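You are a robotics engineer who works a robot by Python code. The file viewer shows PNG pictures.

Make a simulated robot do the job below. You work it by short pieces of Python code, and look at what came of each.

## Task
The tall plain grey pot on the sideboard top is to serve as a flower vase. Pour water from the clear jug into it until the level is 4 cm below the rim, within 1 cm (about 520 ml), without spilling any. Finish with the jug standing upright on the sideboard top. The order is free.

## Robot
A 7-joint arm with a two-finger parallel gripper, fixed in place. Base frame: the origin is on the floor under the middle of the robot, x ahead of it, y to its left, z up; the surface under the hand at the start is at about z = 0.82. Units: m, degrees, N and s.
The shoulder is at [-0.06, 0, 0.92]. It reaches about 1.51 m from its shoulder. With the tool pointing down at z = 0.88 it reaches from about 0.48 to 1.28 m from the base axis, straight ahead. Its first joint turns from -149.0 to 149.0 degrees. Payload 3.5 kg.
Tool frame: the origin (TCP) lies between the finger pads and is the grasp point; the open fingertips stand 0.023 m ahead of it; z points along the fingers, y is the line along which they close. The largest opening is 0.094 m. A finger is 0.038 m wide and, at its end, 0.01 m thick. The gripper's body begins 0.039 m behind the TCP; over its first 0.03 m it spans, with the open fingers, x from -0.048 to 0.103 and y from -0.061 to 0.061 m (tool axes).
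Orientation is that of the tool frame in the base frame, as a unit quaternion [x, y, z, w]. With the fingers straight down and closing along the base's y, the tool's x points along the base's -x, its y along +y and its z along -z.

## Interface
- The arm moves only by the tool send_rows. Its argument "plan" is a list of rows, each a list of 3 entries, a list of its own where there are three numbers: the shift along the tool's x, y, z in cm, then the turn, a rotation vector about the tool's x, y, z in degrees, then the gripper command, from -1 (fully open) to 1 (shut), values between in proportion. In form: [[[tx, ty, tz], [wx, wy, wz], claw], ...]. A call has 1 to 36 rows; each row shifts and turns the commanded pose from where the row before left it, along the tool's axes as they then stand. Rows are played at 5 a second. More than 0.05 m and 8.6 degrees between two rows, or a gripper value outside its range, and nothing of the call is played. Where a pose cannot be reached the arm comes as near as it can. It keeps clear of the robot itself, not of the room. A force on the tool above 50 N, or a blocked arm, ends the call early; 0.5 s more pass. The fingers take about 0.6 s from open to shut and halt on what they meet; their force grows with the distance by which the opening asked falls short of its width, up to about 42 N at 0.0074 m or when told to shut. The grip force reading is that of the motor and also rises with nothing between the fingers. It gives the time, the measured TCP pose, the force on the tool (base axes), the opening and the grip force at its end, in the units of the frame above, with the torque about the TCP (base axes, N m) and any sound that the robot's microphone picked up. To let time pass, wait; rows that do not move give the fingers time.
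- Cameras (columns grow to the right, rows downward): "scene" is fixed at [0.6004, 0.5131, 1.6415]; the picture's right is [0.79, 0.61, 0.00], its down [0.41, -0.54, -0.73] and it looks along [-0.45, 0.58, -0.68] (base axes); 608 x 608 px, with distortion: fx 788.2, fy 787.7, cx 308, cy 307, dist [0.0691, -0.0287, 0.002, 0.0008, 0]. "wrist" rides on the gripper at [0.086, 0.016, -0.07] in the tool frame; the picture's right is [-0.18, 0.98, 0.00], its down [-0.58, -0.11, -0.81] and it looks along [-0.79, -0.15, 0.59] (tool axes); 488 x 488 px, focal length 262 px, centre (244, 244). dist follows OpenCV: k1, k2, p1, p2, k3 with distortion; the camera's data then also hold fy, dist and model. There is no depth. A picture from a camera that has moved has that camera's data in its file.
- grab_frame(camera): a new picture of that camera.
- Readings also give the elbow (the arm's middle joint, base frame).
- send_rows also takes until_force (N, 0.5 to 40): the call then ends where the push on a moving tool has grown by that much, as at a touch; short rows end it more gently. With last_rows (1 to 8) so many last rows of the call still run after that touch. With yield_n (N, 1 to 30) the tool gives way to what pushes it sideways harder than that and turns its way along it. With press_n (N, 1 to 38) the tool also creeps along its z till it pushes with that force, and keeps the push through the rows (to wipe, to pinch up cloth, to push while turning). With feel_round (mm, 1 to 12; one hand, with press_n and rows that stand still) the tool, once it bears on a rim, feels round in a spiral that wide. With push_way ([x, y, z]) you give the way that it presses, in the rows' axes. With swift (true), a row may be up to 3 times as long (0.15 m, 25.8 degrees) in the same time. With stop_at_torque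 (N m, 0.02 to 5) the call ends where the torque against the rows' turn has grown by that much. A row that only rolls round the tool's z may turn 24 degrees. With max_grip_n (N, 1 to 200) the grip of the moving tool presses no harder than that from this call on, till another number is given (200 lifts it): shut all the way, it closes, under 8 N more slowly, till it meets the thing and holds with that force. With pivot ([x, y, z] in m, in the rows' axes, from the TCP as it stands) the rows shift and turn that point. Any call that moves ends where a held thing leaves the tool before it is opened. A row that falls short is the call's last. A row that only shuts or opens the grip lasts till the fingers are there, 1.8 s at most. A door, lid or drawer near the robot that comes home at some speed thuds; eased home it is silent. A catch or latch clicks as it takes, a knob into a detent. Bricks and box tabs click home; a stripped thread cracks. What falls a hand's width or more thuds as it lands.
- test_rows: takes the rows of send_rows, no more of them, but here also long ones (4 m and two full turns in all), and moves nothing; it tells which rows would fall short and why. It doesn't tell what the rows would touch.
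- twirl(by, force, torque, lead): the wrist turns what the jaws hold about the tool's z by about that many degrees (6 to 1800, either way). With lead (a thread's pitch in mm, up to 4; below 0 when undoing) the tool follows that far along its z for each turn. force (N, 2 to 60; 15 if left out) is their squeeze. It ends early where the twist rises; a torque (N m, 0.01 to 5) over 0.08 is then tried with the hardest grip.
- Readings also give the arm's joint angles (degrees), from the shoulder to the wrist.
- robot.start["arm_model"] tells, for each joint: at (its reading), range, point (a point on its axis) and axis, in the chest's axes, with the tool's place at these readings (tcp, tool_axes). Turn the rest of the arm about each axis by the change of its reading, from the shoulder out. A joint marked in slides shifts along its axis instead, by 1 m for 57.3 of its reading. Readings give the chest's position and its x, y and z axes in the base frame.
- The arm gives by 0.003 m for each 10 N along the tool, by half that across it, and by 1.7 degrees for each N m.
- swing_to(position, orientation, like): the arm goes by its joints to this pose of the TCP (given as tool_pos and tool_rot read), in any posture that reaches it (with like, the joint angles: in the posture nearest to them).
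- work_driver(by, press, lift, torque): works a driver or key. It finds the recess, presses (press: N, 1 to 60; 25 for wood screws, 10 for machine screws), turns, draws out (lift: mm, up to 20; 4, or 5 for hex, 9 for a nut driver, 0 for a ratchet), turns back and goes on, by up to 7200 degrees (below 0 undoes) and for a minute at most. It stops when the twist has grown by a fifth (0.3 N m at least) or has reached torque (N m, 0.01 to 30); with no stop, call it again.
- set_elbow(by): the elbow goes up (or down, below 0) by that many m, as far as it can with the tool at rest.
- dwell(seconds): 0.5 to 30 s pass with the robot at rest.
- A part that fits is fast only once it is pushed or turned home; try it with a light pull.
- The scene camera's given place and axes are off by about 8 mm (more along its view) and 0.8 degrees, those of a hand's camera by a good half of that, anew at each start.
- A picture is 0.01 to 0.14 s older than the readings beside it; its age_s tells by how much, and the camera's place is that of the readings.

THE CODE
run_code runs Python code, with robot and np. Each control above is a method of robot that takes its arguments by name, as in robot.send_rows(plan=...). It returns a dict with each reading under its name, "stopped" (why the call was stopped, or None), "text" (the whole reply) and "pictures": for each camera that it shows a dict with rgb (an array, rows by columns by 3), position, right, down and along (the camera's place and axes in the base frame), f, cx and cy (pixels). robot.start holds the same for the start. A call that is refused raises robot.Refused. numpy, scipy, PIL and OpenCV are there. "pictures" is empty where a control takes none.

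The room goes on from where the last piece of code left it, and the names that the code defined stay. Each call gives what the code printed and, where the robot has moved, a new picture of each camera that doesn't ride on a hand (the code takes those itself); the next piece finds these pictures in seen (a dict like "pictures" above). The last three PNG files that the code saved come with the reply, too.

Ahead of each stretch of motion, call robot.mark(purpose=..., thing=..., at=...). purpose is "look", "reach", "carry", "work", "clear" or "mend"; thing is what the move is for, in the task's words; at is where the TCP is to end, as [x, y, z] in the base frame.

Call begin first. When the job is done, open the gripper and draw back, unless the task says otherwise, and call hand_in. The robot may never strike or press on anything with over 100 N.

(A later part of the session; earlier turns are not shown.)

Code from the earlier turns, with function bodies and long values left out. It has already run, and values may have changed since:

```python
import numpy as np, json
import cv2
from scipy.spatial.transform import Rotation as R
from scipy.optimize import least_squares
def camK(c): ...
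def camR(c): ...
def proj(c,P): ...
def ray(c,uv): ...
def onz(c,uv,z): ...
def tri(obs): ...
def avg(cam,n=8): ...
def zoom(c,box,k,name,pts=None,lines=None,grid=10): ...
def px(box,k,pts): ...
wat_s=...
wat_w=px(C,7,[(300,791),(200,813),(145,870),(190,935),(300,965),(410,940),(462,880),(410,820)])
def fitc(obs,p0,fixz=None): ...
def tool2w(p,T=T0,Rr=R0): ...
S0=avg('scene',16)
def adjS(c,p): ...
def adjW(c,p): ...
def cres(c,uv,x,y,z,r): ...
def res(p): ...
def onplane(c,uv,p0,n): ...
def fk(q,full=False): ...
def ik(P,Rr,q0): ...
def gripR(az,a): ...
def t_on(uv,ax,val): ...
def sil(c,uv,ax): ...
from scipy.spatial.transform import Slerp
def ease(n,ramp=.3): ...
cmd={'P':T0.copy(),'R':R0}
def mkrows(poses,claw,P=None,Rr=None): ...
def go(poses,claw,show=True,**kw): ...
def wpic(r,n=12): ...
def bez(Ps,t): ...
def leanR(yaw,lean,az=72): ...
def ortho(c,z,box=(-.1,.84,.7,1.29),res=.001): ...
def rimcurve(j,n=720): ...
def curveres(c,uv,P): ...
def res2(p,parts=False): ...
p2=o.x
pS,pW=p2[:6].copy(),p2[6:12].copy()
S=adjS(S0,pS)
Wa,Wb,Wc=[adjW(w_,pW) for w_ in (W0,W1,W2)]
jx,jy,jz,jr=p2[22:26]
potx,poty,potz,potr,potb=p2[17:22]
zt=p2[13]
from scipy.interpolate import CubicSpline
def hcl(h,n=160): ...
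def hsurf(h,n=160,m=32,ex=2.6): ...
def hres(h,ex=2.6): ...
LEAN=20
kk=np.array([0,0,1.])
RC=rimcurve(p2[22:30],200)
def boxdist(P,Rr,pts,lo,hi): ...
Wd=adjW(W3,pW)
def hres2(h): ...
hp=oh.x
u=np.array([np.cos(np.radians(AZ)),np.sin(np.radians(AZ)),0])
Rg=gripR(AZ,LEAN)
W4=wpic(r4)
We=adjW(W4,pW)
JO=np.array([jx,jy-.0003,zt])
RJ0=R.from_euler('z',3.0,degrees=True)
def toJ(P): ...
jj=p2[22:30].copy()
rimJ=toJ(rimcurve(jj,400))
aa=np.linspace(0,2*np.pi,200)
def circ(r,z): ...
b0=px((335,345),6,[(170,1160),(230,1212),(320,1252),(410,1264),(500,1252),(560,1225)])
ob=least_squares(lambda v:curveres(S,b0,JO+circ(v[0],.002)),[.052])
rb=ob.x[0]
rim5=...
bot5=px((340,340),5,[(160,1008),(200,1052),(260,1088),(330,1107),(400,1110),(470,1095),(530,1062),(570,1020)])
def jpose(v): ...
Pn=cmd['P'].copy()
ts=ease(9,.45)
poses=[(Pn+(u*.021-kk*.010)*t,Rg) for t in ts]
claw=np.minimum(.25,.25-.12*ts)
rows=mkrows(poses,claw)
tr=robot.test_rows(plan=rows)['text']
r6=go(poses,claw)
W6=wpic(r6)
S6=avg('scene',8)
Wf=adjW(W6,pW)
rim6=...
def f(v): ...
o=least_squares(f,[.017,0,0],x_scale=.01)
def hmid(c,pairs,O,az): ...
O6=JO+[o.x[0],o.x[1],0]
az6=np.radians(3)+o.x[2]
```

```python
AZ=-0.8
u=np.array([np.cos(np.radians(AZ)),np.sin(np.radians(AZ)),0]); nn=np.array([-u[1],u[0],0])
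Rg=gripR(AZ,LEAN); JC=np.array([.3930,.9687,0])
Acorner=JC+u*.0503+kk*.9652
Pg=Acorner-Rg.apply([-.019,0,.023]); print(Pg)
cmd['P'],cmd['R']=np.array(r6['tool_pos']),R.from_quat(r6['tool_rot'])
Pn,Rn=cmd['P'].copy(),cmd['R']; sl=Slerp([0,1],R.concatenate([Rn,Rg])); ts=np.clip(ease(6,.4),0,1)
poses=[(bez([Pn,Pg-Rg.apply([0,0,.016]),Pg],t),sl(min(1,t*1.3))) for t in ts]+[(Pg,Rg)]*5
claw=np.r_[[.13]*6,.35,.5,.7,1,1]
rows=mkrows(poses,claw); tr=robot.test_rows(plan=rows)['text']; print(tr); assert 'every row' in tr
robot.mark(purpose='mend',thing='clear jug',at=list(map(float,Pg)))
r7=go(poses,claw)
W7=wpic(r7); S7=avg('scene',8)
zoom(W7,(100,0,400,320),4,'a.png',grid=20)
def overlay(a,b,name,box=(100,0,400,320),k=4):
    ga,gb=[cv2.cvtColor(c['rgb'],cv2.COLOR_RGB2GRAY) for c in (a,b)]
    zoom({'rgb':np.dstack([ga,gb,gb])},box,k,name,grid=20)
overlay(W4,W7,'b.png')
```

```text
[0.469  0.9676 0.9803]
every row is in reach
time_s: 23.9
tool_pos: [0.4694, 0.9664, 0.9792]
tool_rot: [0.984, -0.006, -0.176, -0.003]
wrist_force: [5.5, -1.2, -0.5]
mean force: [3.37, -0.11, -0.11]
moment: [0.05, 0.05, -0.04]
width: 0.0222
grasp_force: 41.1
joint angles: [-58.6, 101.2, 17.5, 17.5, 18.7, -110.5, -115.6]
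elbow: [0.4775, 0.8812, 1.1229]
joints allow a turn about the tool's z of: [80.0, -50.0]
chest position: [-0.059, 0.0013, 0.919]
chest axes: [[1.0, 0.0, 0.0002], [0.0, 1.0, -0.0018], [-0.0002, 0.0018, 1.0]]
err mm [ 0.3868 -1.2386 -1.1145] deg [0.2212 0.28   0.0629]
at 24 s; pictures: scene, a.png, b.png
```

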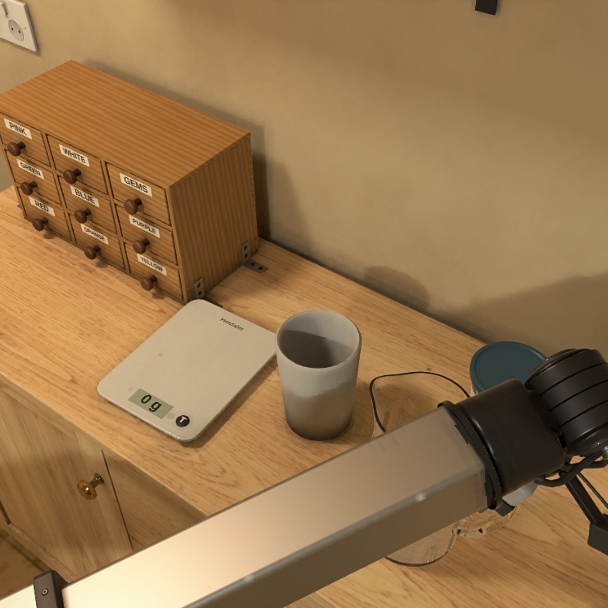

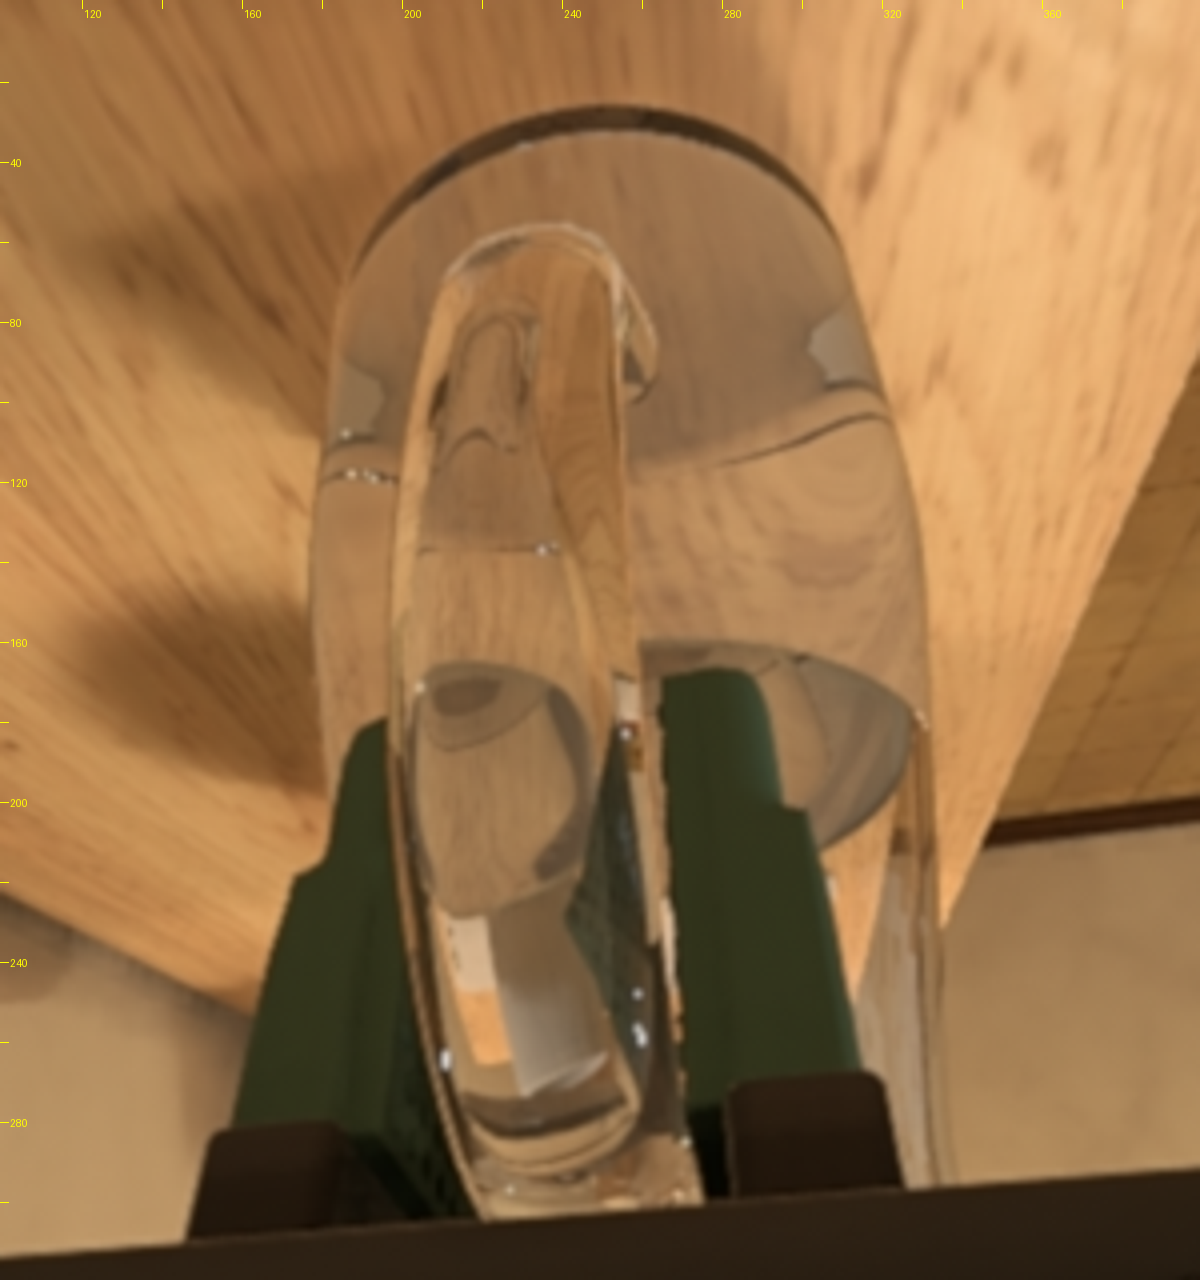

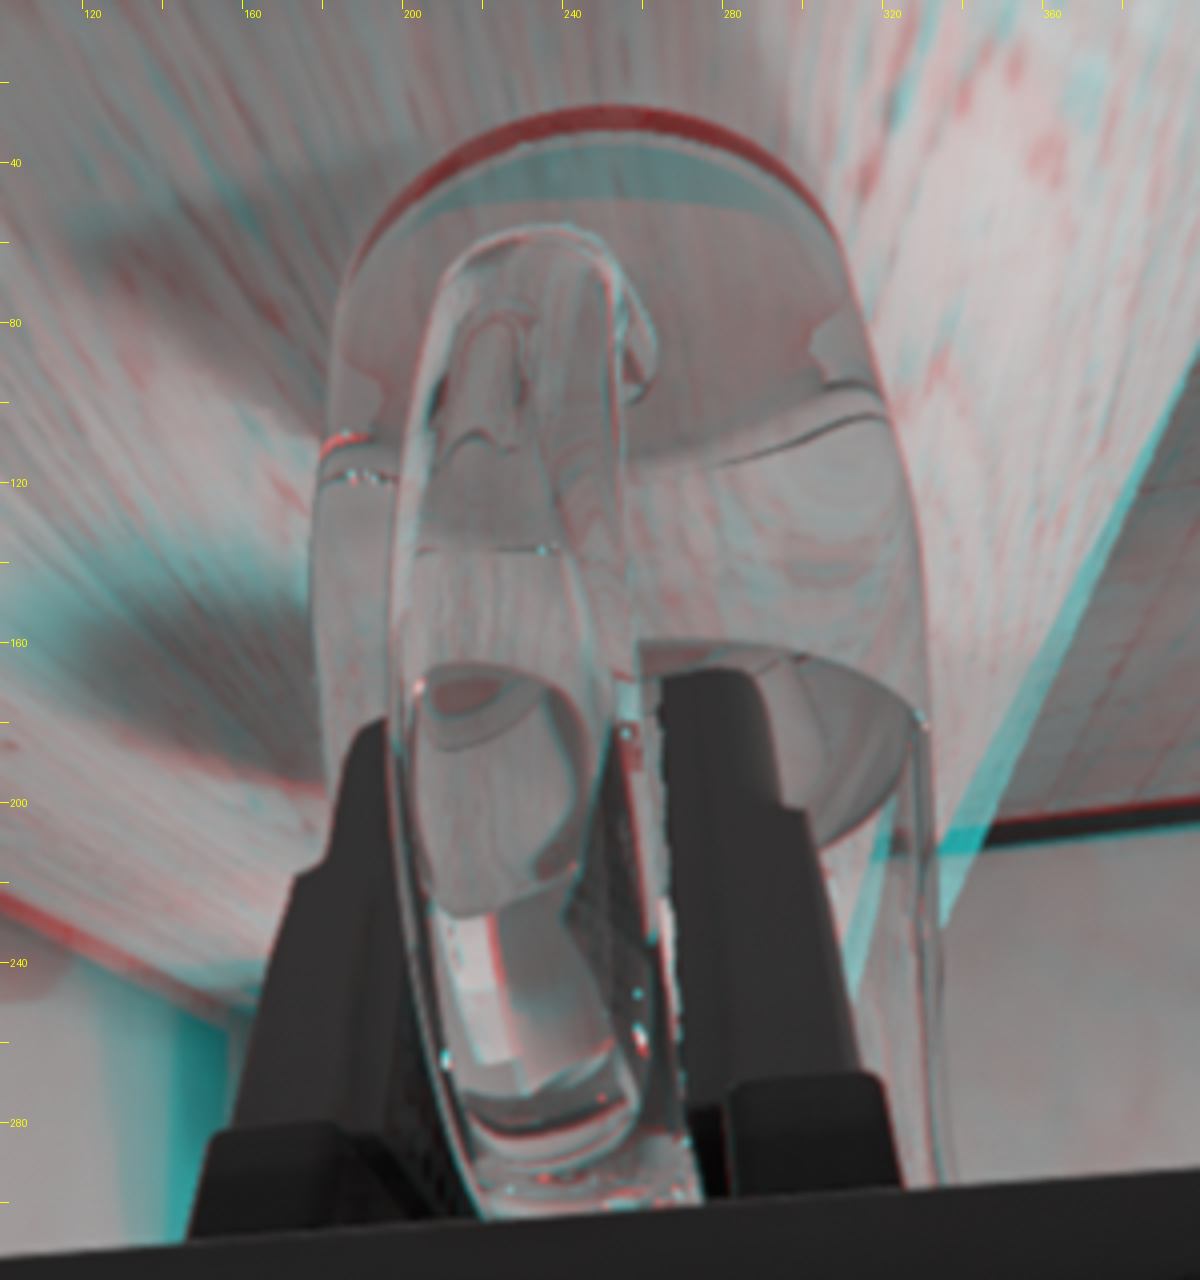

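```python
Pg_m,Rg_m=np.array(r7['tool_pos']),R.from_quat(r7['tool_rot'])
poses=[(Pg+kk*.018*t,Rg) for t in ease(7,.45)]; poses+=[poses[-1]]*3
rows=mkrows(poses,1); tr=robot.test_rows(plan=rows)['text']; print(tr); assert 'every row' in tr
robot.mark(purpose='carry',thing='clear jug',at=list(map(float,poses[-1][0])))
r8=go(poses,1)
W8=wpic(r8); S8=avg('scene',8)
zoom(W8,(100,0,400,320),4,'a.png',grid=20)
overlay(W7,W8,'b.png')
```

```text
every row is in reach
time_s: 26.2
tool_pos: [0.4692, 0.9671, 0.9964]
tool_rot: [0.984, -0.005, -0.175, -0.003]
wrist_force: [-0.4, -0.2, -18.2]
mean force: [0.0, 0.09, -16.75]
moment: [-0.03, -1.06, 0.03]
width: 0.0224
grasp_force: 40.4
joint angles: [-58.6, 102.1, 17.6, 17.6, 18.8, -111.3, -115.3]
elbow: [0.4755, 0.8774, 1.14]
joints allow a turn about the tool's z of: [80.0, -50.0]
chest position: [-0.0603, 0.0026, 0.9185]
chest axes: [[1.0, 0.0, 0.0001], [0.0, 1.0, -0.0027], [-0.0001, 0.0027, 1.0]]
err mm [ 0.1868 -0.5386 -1.9145] deg [0.2404 0.167  0.1757]
at 26 s; pictures: scene, a.png, b.png
```

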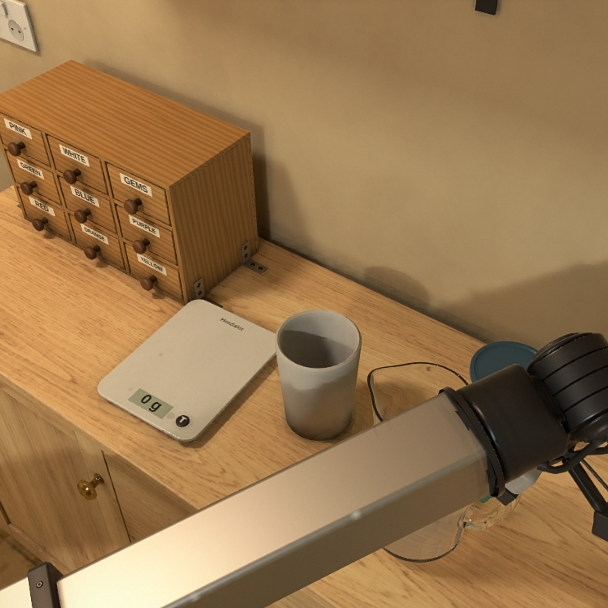

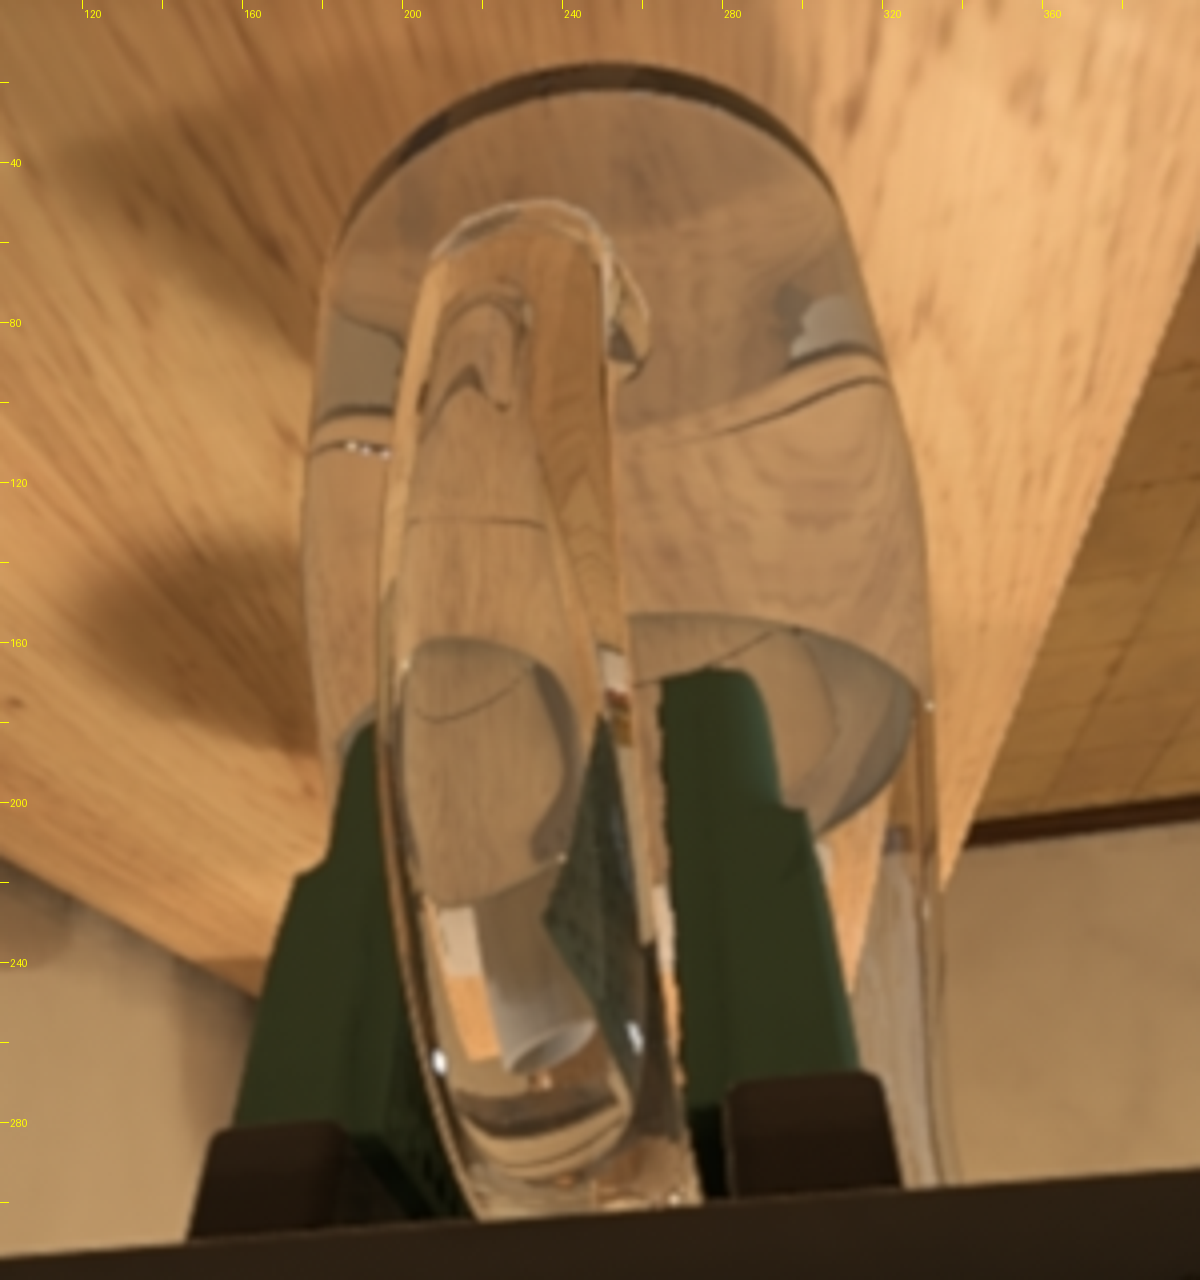

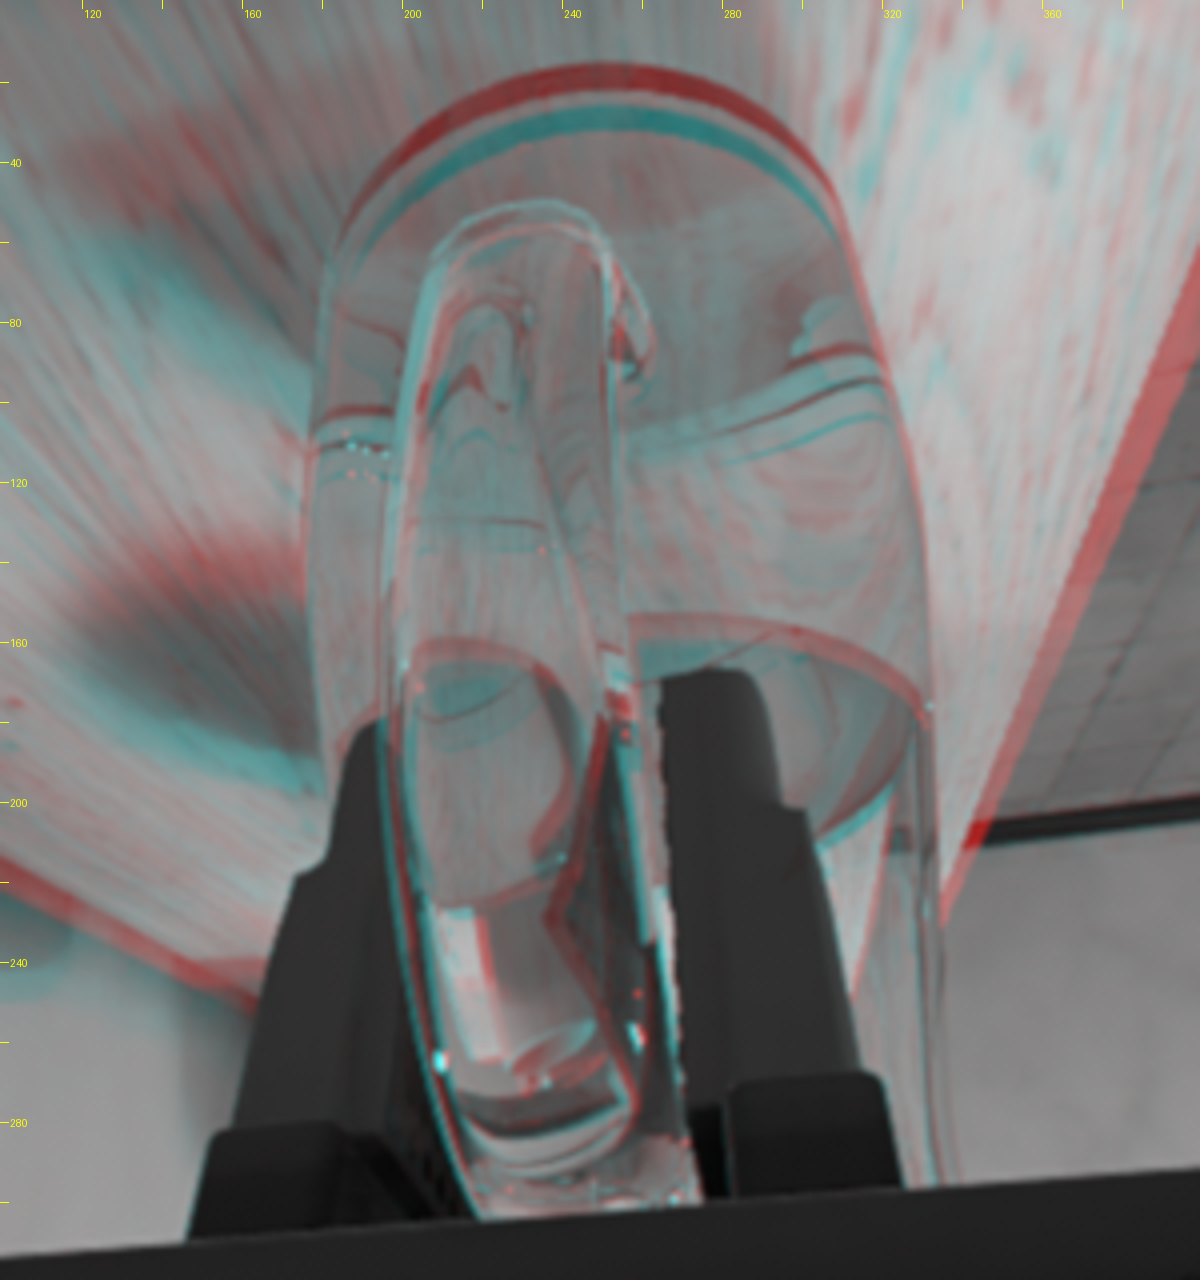

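```python
d8=robot.dwell(seconds=4); print(d8['text'])
W9=wpic(d8); S9=avg('scene',8)
overlay(W8,W9,'b.png')
def topedge(c,x=252,y0=2,y1=40):
    g=c['rgb'][y0:y1,x-4:x+5].astype(float).mean((1,2)); return np.round(g).astype(int)
for c in (W7,W8,W9): print(topedge(c))
zoom(S9,(340,340,540,580),5,'c.png')
```

```text
time_s: 30.2
tool_pos: [0.4694, 0.9671, 0.9963]
tool_rot: [0.985, -0.005, -0.174, -0.003]
wrist_force: [-0.8, -0.3, -17.6]
mean force: [0.04, -0.02, -17.19]
moment: [0.03, -1.08, -0.02]
width: 0.0224
grasp_force: 40.8
joint angles: [-58.6, 102.1, 17.6, 17.6, 18.7, -111.3, -115.4]
elbow: [0.48, 0.8807, 1.1439]
chest position: [-0.0603, 0.0026, 0.9185]
chest axes: [[1.0, 0.0, 0.0001], [0.0, 1.0, -0.0027], [-0.0001, 0.0027, 1.0]]
[110 111 111 111 111 111 111 110 109 109 109 109 109 109 109 110 110 111 112 113 113 115 117 111  81  58  58  57  55  55  80 114 120 116 115 115 115
 115]
[116 116 117 118 119 119 119 119 119 119 120 121 117  94  66  57  57  56  54  55  78 108 117 115 115 114 113 112 111 110 109 110 110 110 110 110 109
 107]
[118 119 120 120 121 121 121 121 121 121 122 124 116  84  60  58  58  56  54  62  88 111 117 116 116 115 114 113 112 112 111 111 112 112 112 111 110
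 108]
at 30 s; pictures: scene, b.png, c.png
```

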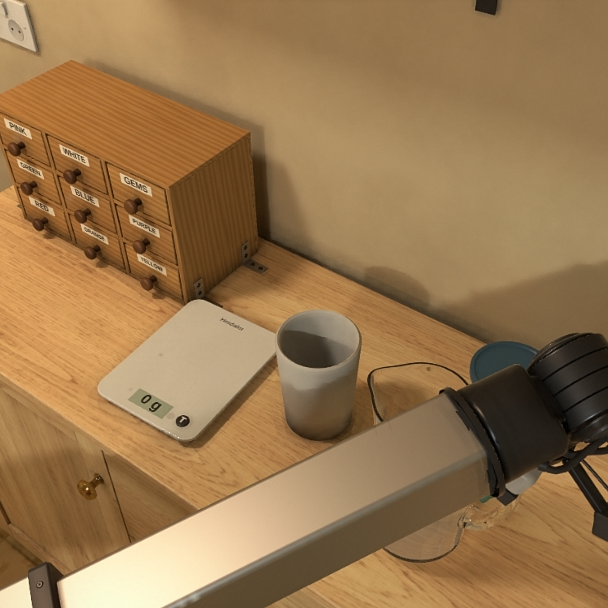

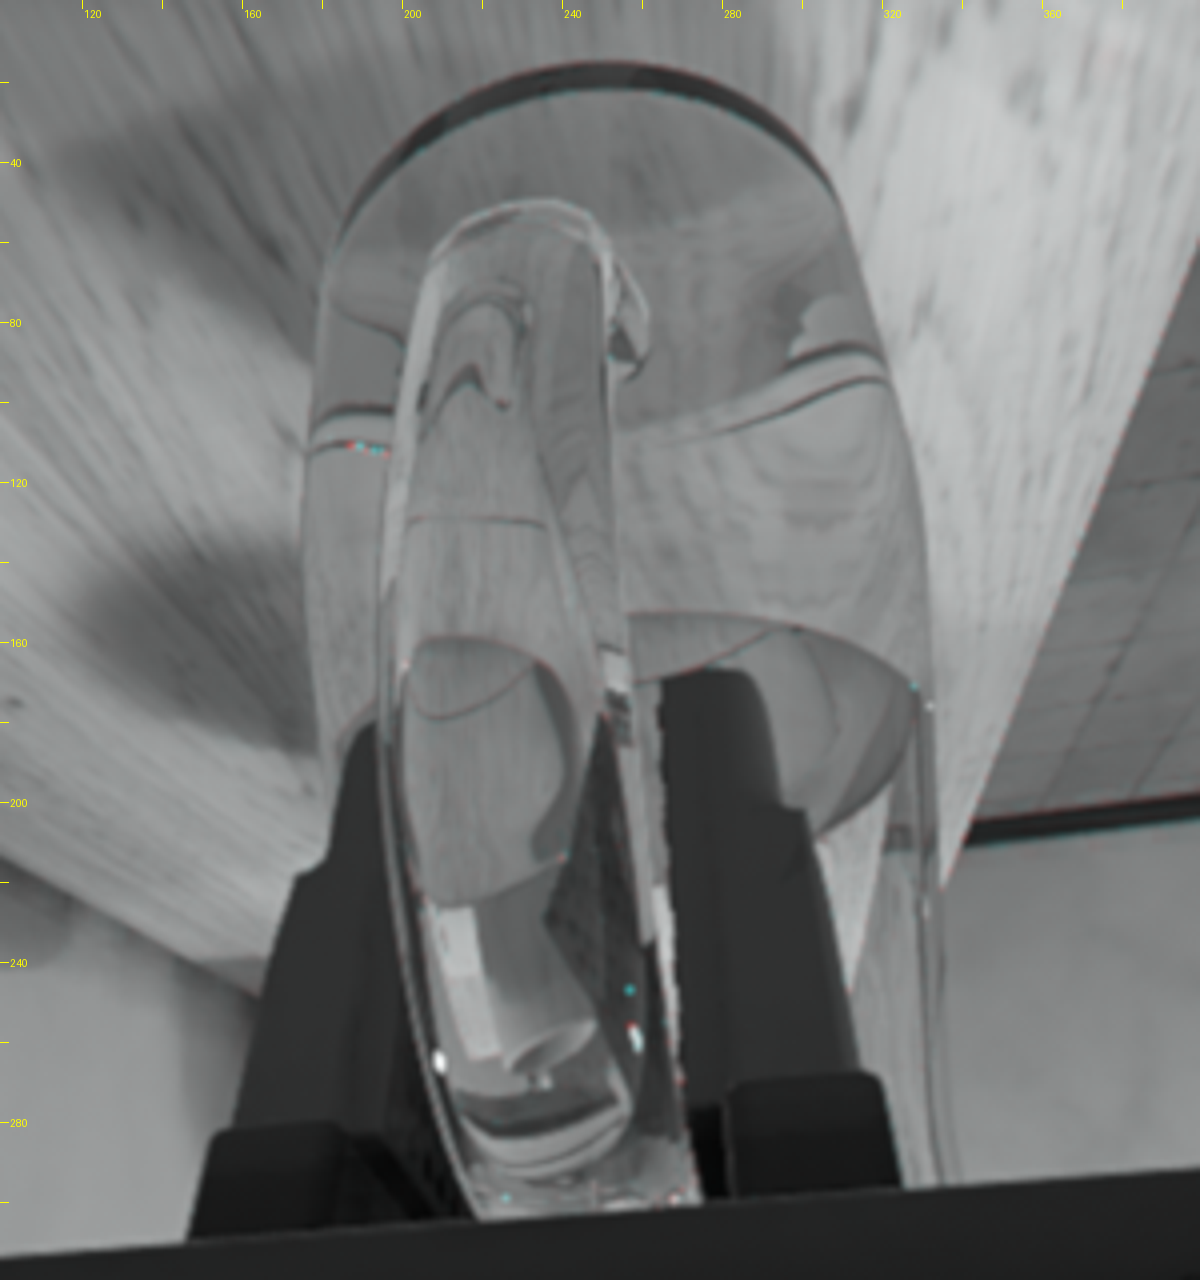

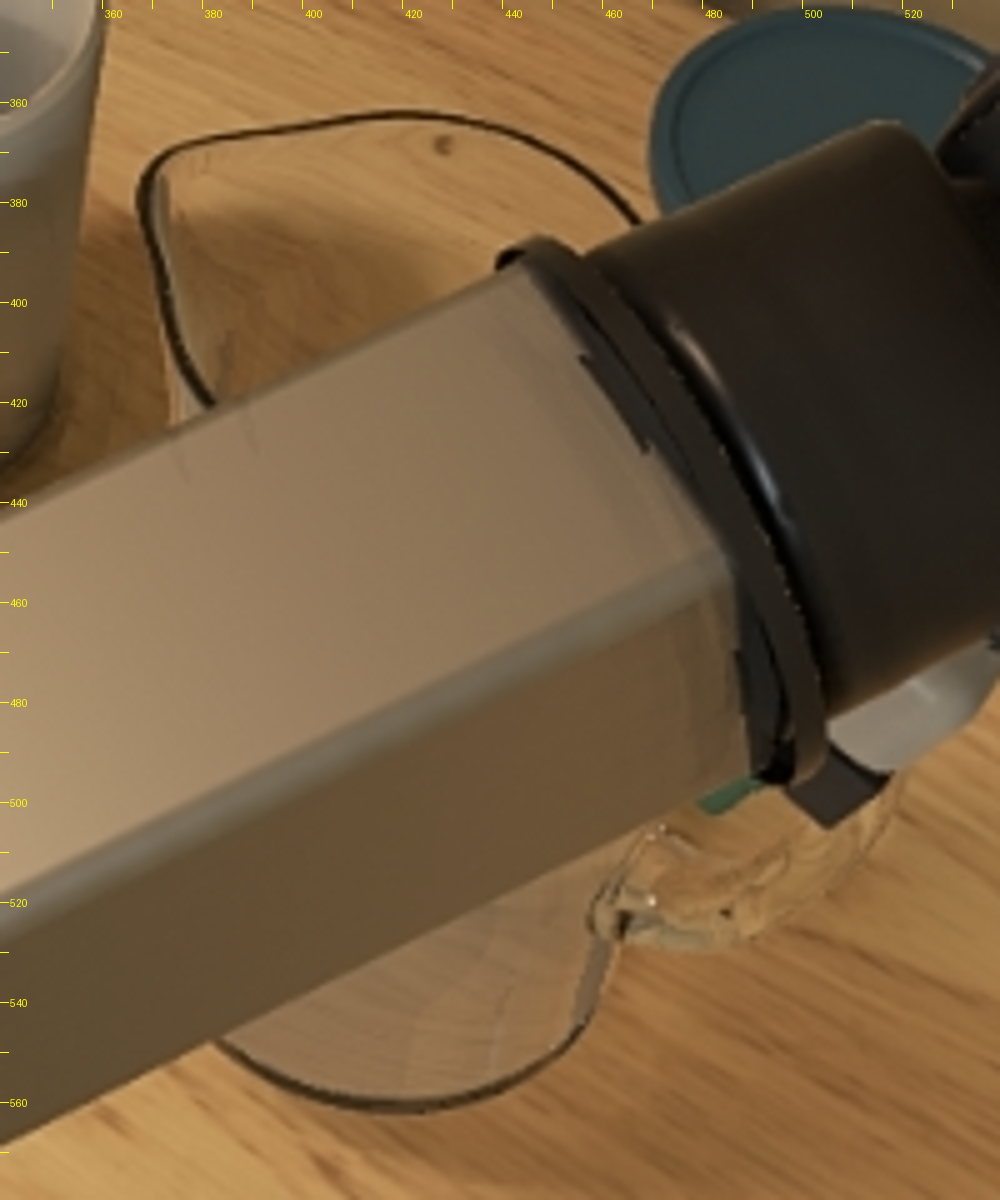

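```python
F0=17.19
rim9=px((340,340),5,[(636,219),(580,167),(500,127),(400,115),(320,124),(250,134),(195,143),(162,160),(144,200),(150,245),(165,305),(180,360),(208,402)])
bot9=px((340,340),5,[(220,1047),(270,1082),(330,1106),(400,1114),(470,1105),(530,1080),(575,1045)])
T9,R9=np.array(d8['tool_pos']),R.from_quat(d8['tool_rot'])
def f(v):
    O,Rj=jpose(v); B_=O+Rj.apply(circ(rb,.002))
    g=O+Rj.apply([.081,0,1.001-zt]); g0=T9+R9.apply(Rg_m.inv().apply(np.array([.393+.081,.9687-.001-.001,1.001])-Pg_m))
    return np.r_[curveres(S,rim9,O+Rj.apply(rimJ))/.3,curveres(S,bot9,B_)/.5,(g-g0)/.001,v[3]/.015,(v[5]+np.radians(3.8))/.015]
o=least_squares(f,[.02,0,.014,0,-.04,-.06],x_scale=.01); print(o.x[:3],np.degrees(o.x[3:]),np.round(o.fun,1))
O9,RJ9=jpose(o.x); print(RJ9.as_euler('ZYX',degrees=True))
JinT=(R9.inv().apply(O9-T9),R9.inv()*RJ9)
lipJ=rimJ[np.argmin(rimJ[:,0])].copy(); print('lip',lipJ); lipJ[1]=0
print('water',fitc([(S,wat_s),(Wa,wat_w),(Wc,px((160,0),6,[(800,252),(660,292),(540,372),(470,480),(920,280),(1030,360),(1045,640),(980,770),(860,868),(720,908),(600,880)]))],[jx,jy,.925,.052]))
# inner shape
pz_=np.array([.8236,.83,.85,.88,.90,.925,.955,.98,1.0,1.015,1.031])-zt
pr_=np.array([.0535,.0548,.057,.0586,.0578,.0552,.0513,.0482,.0467,.0472,.0495])
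prof=CubicSpline(pz_,pr_)
g=.002; X,Y,Z=np.meshgrid(np.arange(-.07,.07,g)+g/2,np.arange(-.06,.06,g)+g/2,np.arange(.008,.2075,g)+g/2,indexing='ij')
ph=np.arctan2(Y,-X); spout=.0132*np.exp(-(ph/.356)**2)*np.clip((Z-.165)/.043,0,1)**2
ins=np.hypot(X,Y)<prof(Z)-.0026+spout; VX=np.c_[X[ins],Y[ins],Z[ins]]
V0=(VX[:,2]<.9255-zt).sum()*g**3*1e6; print('V0',V0,'cap',len(VX)*g**3*1e6)
def Vmax(th):
    th=np.radians(th); up=np.array([np.sin(th),0,np.cos(th)]); return (VX@up<(lipJ+[.001,0,0])@up).sum()*g**3*1e6
for th in range(50,96,2): print(th,round(Vmax(th)),round(V0-Vmax(th)))
```

```text
[ 0.025  -0.0028  0.0145] [ 0.2073 -3.3604 -4.3269] [-0.1 -0.6 -2.6 -1.3 -0.8 -0.   0.2  1.3  2.1 -0.1 -0.1 -1.9 -2.1 -1.1 -0.9 -0.8 -0.   0.2  0.2 -0.3 -1.  -1.1  1.8  0.2 -0.6]
[-1.3328 -3.3623  0.1583]
lip [-0.0618  0.0006  0.2081]
water (array([0.3778, 0.9717, 0.9257, 0.0522]), np.float64(0.88))
V0 885.2160000000001 cap 1628.304
50 1124 -238
52 1077 -192
54 1026 -141
56 969 -84
58 905 -20
60 834 51
62 757 129
64 676 209
66 596 289
68 519 366
70 442 443
72 370 515
74 302 583
76 236 649
78 180 706
80 126 759
82 81 805
84 43 843
86 14 871
88 0 885
90 0 885
92 0 885
94 0 885
at 30 s; pictures: none, as the robot has not moved
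```

```python
ca=np.c_[potx+potr*np.cos(aa),poty+potr*np.sin(aa),np.full(len(aa),potz-.001)]
d=np.abs(S9['rgb'][305:345,272:365].astype(float)-S0['rgb'][305:345,272:365]).mean(); print('pot diff',d)
def jugR(az,th,roll=0): return R.from_euler('ZYX',[az,-th,roll],degrees=True)
def tool_for(lip,az,th,roll=0):
    Rj=jugR(az,th,roll); O=np.array(lip)-Rj.apply(lipJ); Rt=Rj*JinT[1].inv(); return O-Rt.apply(JinT[0]),Rt
def jug_from(T,Rt): return T+Rt.apply(JinT[0]),Rt*JinT[1]
PAZ=-8; up_=np.array([np.cos(np.radians(PAZ)),np.sin(np.radians(PAZ)),0])
def lip_at(th): return np.array([potx,poty,potz])+up_*.016+kk*np.interp(th,[50,58,72,80],[.033,.026,.021,.019])
Oc,Rc=jug_from(cmd['P'],cmd['R']); lip0=Oc+Rc.apply(lipJ); e0=Rc.as_euler('ZYX',degrees=True); print(lip0,e0)
ts=ease(20,.35); poses=[]
for t in ts:
    lip=bez([lip0,lip0+[-.015,.008,.04],lip_at(50)+[.02,-.012,.04],lip_at(50)],t)
    poses.append(tool_for(lip,e0[0]+(PAZ-e0[0])*t,-e0[1]+(50+e0[1])*t**1.15,e0[2]*(1-t)))
body=np.vstack([circ(float(prof(z)),z)[::4] for z in np.linspace(0,.207,40)]+[rimJ])
def clear(T,Rt):
    O,Rj=jug_from(T,Rt); P=O+Rj.apply(body)
    dp=np.hypot(np.maximum(0,np.hypot(P[:,0]-potx,P[:,1]-poty)-potr),np.maximum(0,P[:,2]-potz)).min()
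    dt=np.hypot(np.maximum(0,np.hypot(P[:,0]-.409,P[:,1]-1.176)-.053),np.maximum(0,P[:,2]-.911)).min()
    return np.round([dp,dt,P[:,2].min()-zt],3)
print(np.array([clear(*q) for q in poses]).T)
rows=mkrows(poses,1); tr=robot.test_rows(plan=rows)['text']; print(tr,max(np.linalg.norm(r[1]) for r in rows),max(np.linalg.norm(r[0]) for r in rows))
ext=[tool_for(lip_at(th),PAZ,th) for th in range(54,84,4)]; print(np.array([clear(*q) for q in ext]).T)
print(robot.test_rows(plan=mkrows(poses+ext,1))['text'])
print([np.round(ik(*q,[-60,100,18,18,0,-100,-130]),0) for q in (poses[3],poses[6],poses[10],poses[-1],ext[-1])])
```

```text
pot diff 10.03673835125448
[0.3283 0.9708 1.0442] [-1.4949 -3.4024 -0.0804]
[[0.086 0.086 0.086 0.087 0.086 0.083 0.08  0.075 0.07  0.065 0.058 0.051 0.044 0.037 0.03  0.025 0.021 0.018 0.017 0.017]
 [0.096 0.096 0.095 0.094 0.092 0.09  0.087 0.083 0.08  0.076 0.072 0.069 0.066 0.063 0.061 0.06  0.06  0.06  0.06  0.06 ]
 [0.014 0.015 0.019 0.023 0.028 0.033 0.037 0.04  0.042 0.044 0.045 0.046 0.047 0.047 0.048 0.05  0.051 0.052 0.052 0.052]]
every row is in reach 3.717235667040534 1.1440573648686196
[[0.018 0.018 0.02  0.021 0.022 0.021 0.02  0.019]
 [0.062 0.066 0.071 0.076 0.083 0.089 0.097 0.105]
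 [0.06  0.069 0.081 0.093 0.105 0.118 0.131 0.144]]
every row is in reach
[array([ -59.,  103.,   18.,   18.,   16., -111., -115.]), array([ -61.,  105.,   18.,   18.,    9., -109., -114.]), array([ -65.,  106.,   17.,   17.,   -4., -105., -112.]), array([ -72.,  106.,   17.,   17.,  -27., -100., -107.]), array([ -78.,  105.,   16.,   16.,  -59.,  -95., -105.])]
at 30 s; pictures: scene
```

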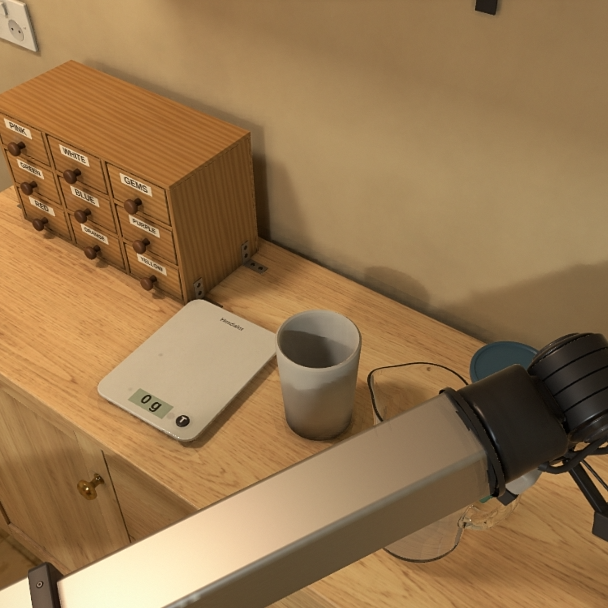

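```python
def shift(a,b,box):
    g=[cv2.cvtColor(c['rgb'],cv2.COLOR_RGB2GRAY).astype(np.float32) for c in (a,b)]
    g=[x-cv2.GaussianBlur(x,(0,0),3) for x in g]; x0,y0,x1,y1=box
    m=cv2.matchTemplate(g[1][y0-12:y1+12,x0-12:x1+12],g[0][y0:y1,x0:x1],cv2.TM_CCOEFF_NORMED); i=np.unravel_index(m.argmax(),m.shape)
    return i[1]-12,i[0]-12,round(float(m.max()),2)
sh=shift(S0,S9,(274,345,356,375)); print(sh); assert sh[:2]==(0,0)
robot.mark(purpose='carry',thing='clear jug',at=list(map(float,poses[-1][0])))
r10=go(poses+[poses[-1]]*3,1)
W10=wpic(r10); S10=avg('scene',8)
T10,R10=np.array(r10['tool_pos']),R.from_quat(r10['tool_rot'])
O,Rj=jug_from(T10,R10)
zoom(S10,(240,200,520,480),4,'a.png',lines=[proj(S,O+Rj.apply(rimJ)),proj(S,O+Rj.apply(circ(rb,.002))),proj(S,ca)])
overlay(W9,W10,'b.png')
```

```text
(np.int64(0), np.int64(0), 0.97)
time_s: 34.8
tool_pos: [0.3593, 1.0142, 1.0733]
tool_rot: [0.971, -0.06, 0.229, 0.018]
wrist_force: [-0.7, 0.9, -17.3]
mean force: [-0.06, 0.04, -17.12]
moment: [-0.06, -0.32, 0.0]
width: 0.0221
grasp_force: 39.3
joint angles: [-71.4, 106.1, 16.7, 16.7, -26.2, -99.7, -107.4]
elbow: [0.2509, 0.9285, 1.2023]
joints allow a turn about the tool's z of: [280.0, -60.0]
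chest position: [-0.0605, 0.0027, 0.9185]
chest axes: [[1.0, 0.0, 0.0003], [0.0, 1.0, -0.0028], [-0.0003, 0.0028, 1.0]]
err mm [-0.4555 -1.8003 -0.6783] deg [0.028  0.0255 0.2876]
at 35 s; pictures: scene, a.png, b.png
```

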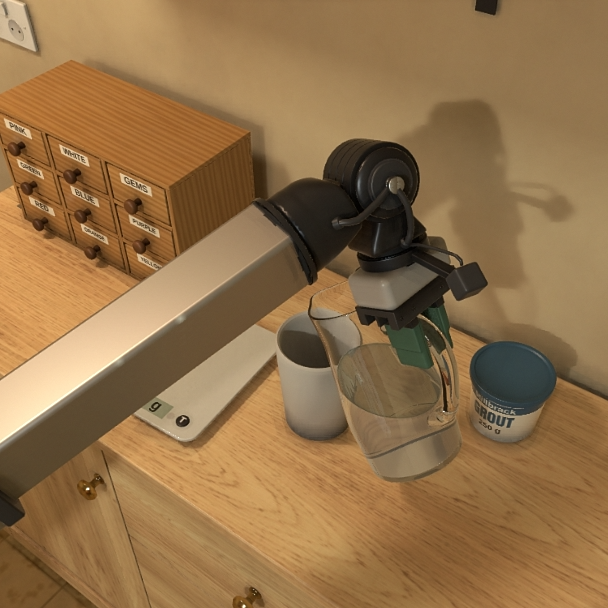

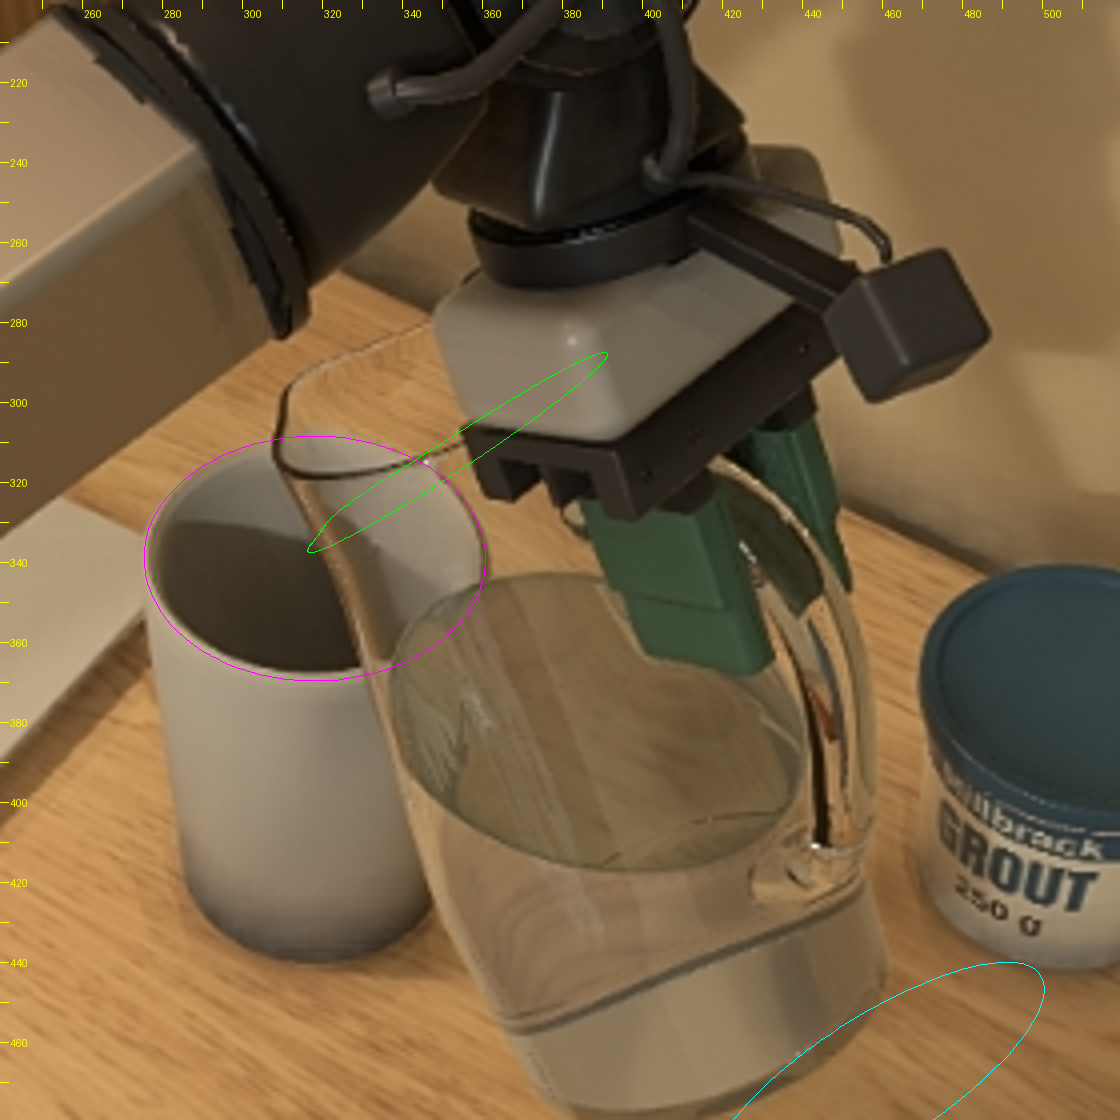

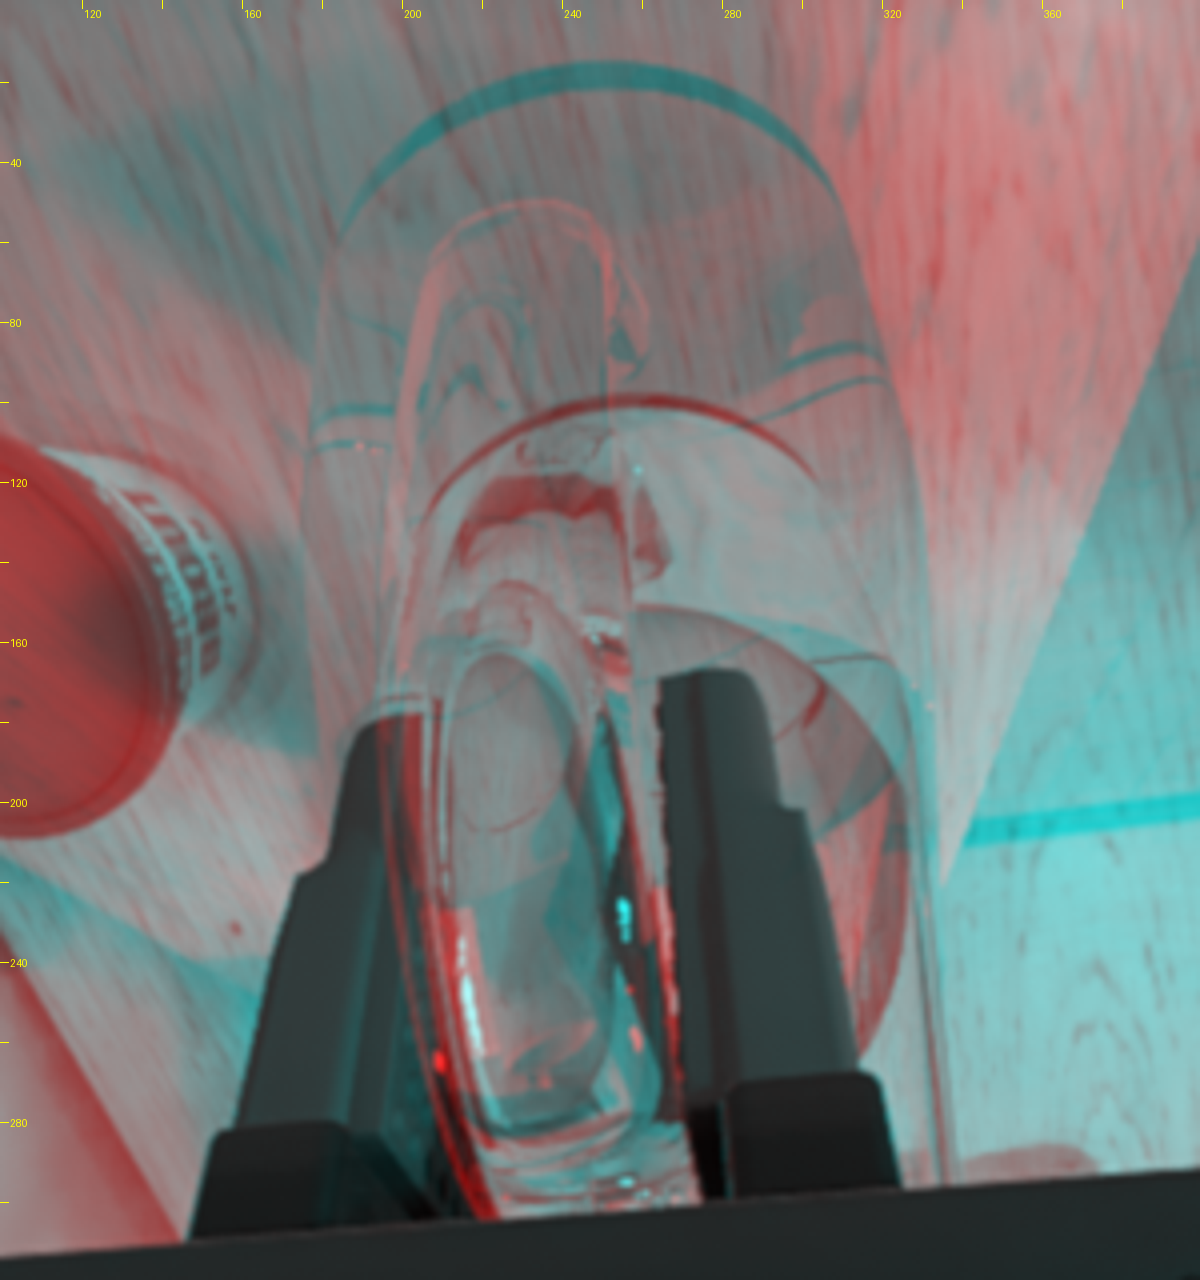

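```python
print('pot',shift(S0,S10,(274,345,320,375)),shift(S0,S10,(280,400,340,442)))
zoom(S10,(290,260,470,490),6,'a.png')
zoom(W10,(130,70,380,320),5,'b.png',grid=20)
```

```text
pot (np.int64(0), np.int64(0), 0.98) (np.int64(0), np.int64(0), 0.84)
at 35 s; pictures: a.png, b.png
```

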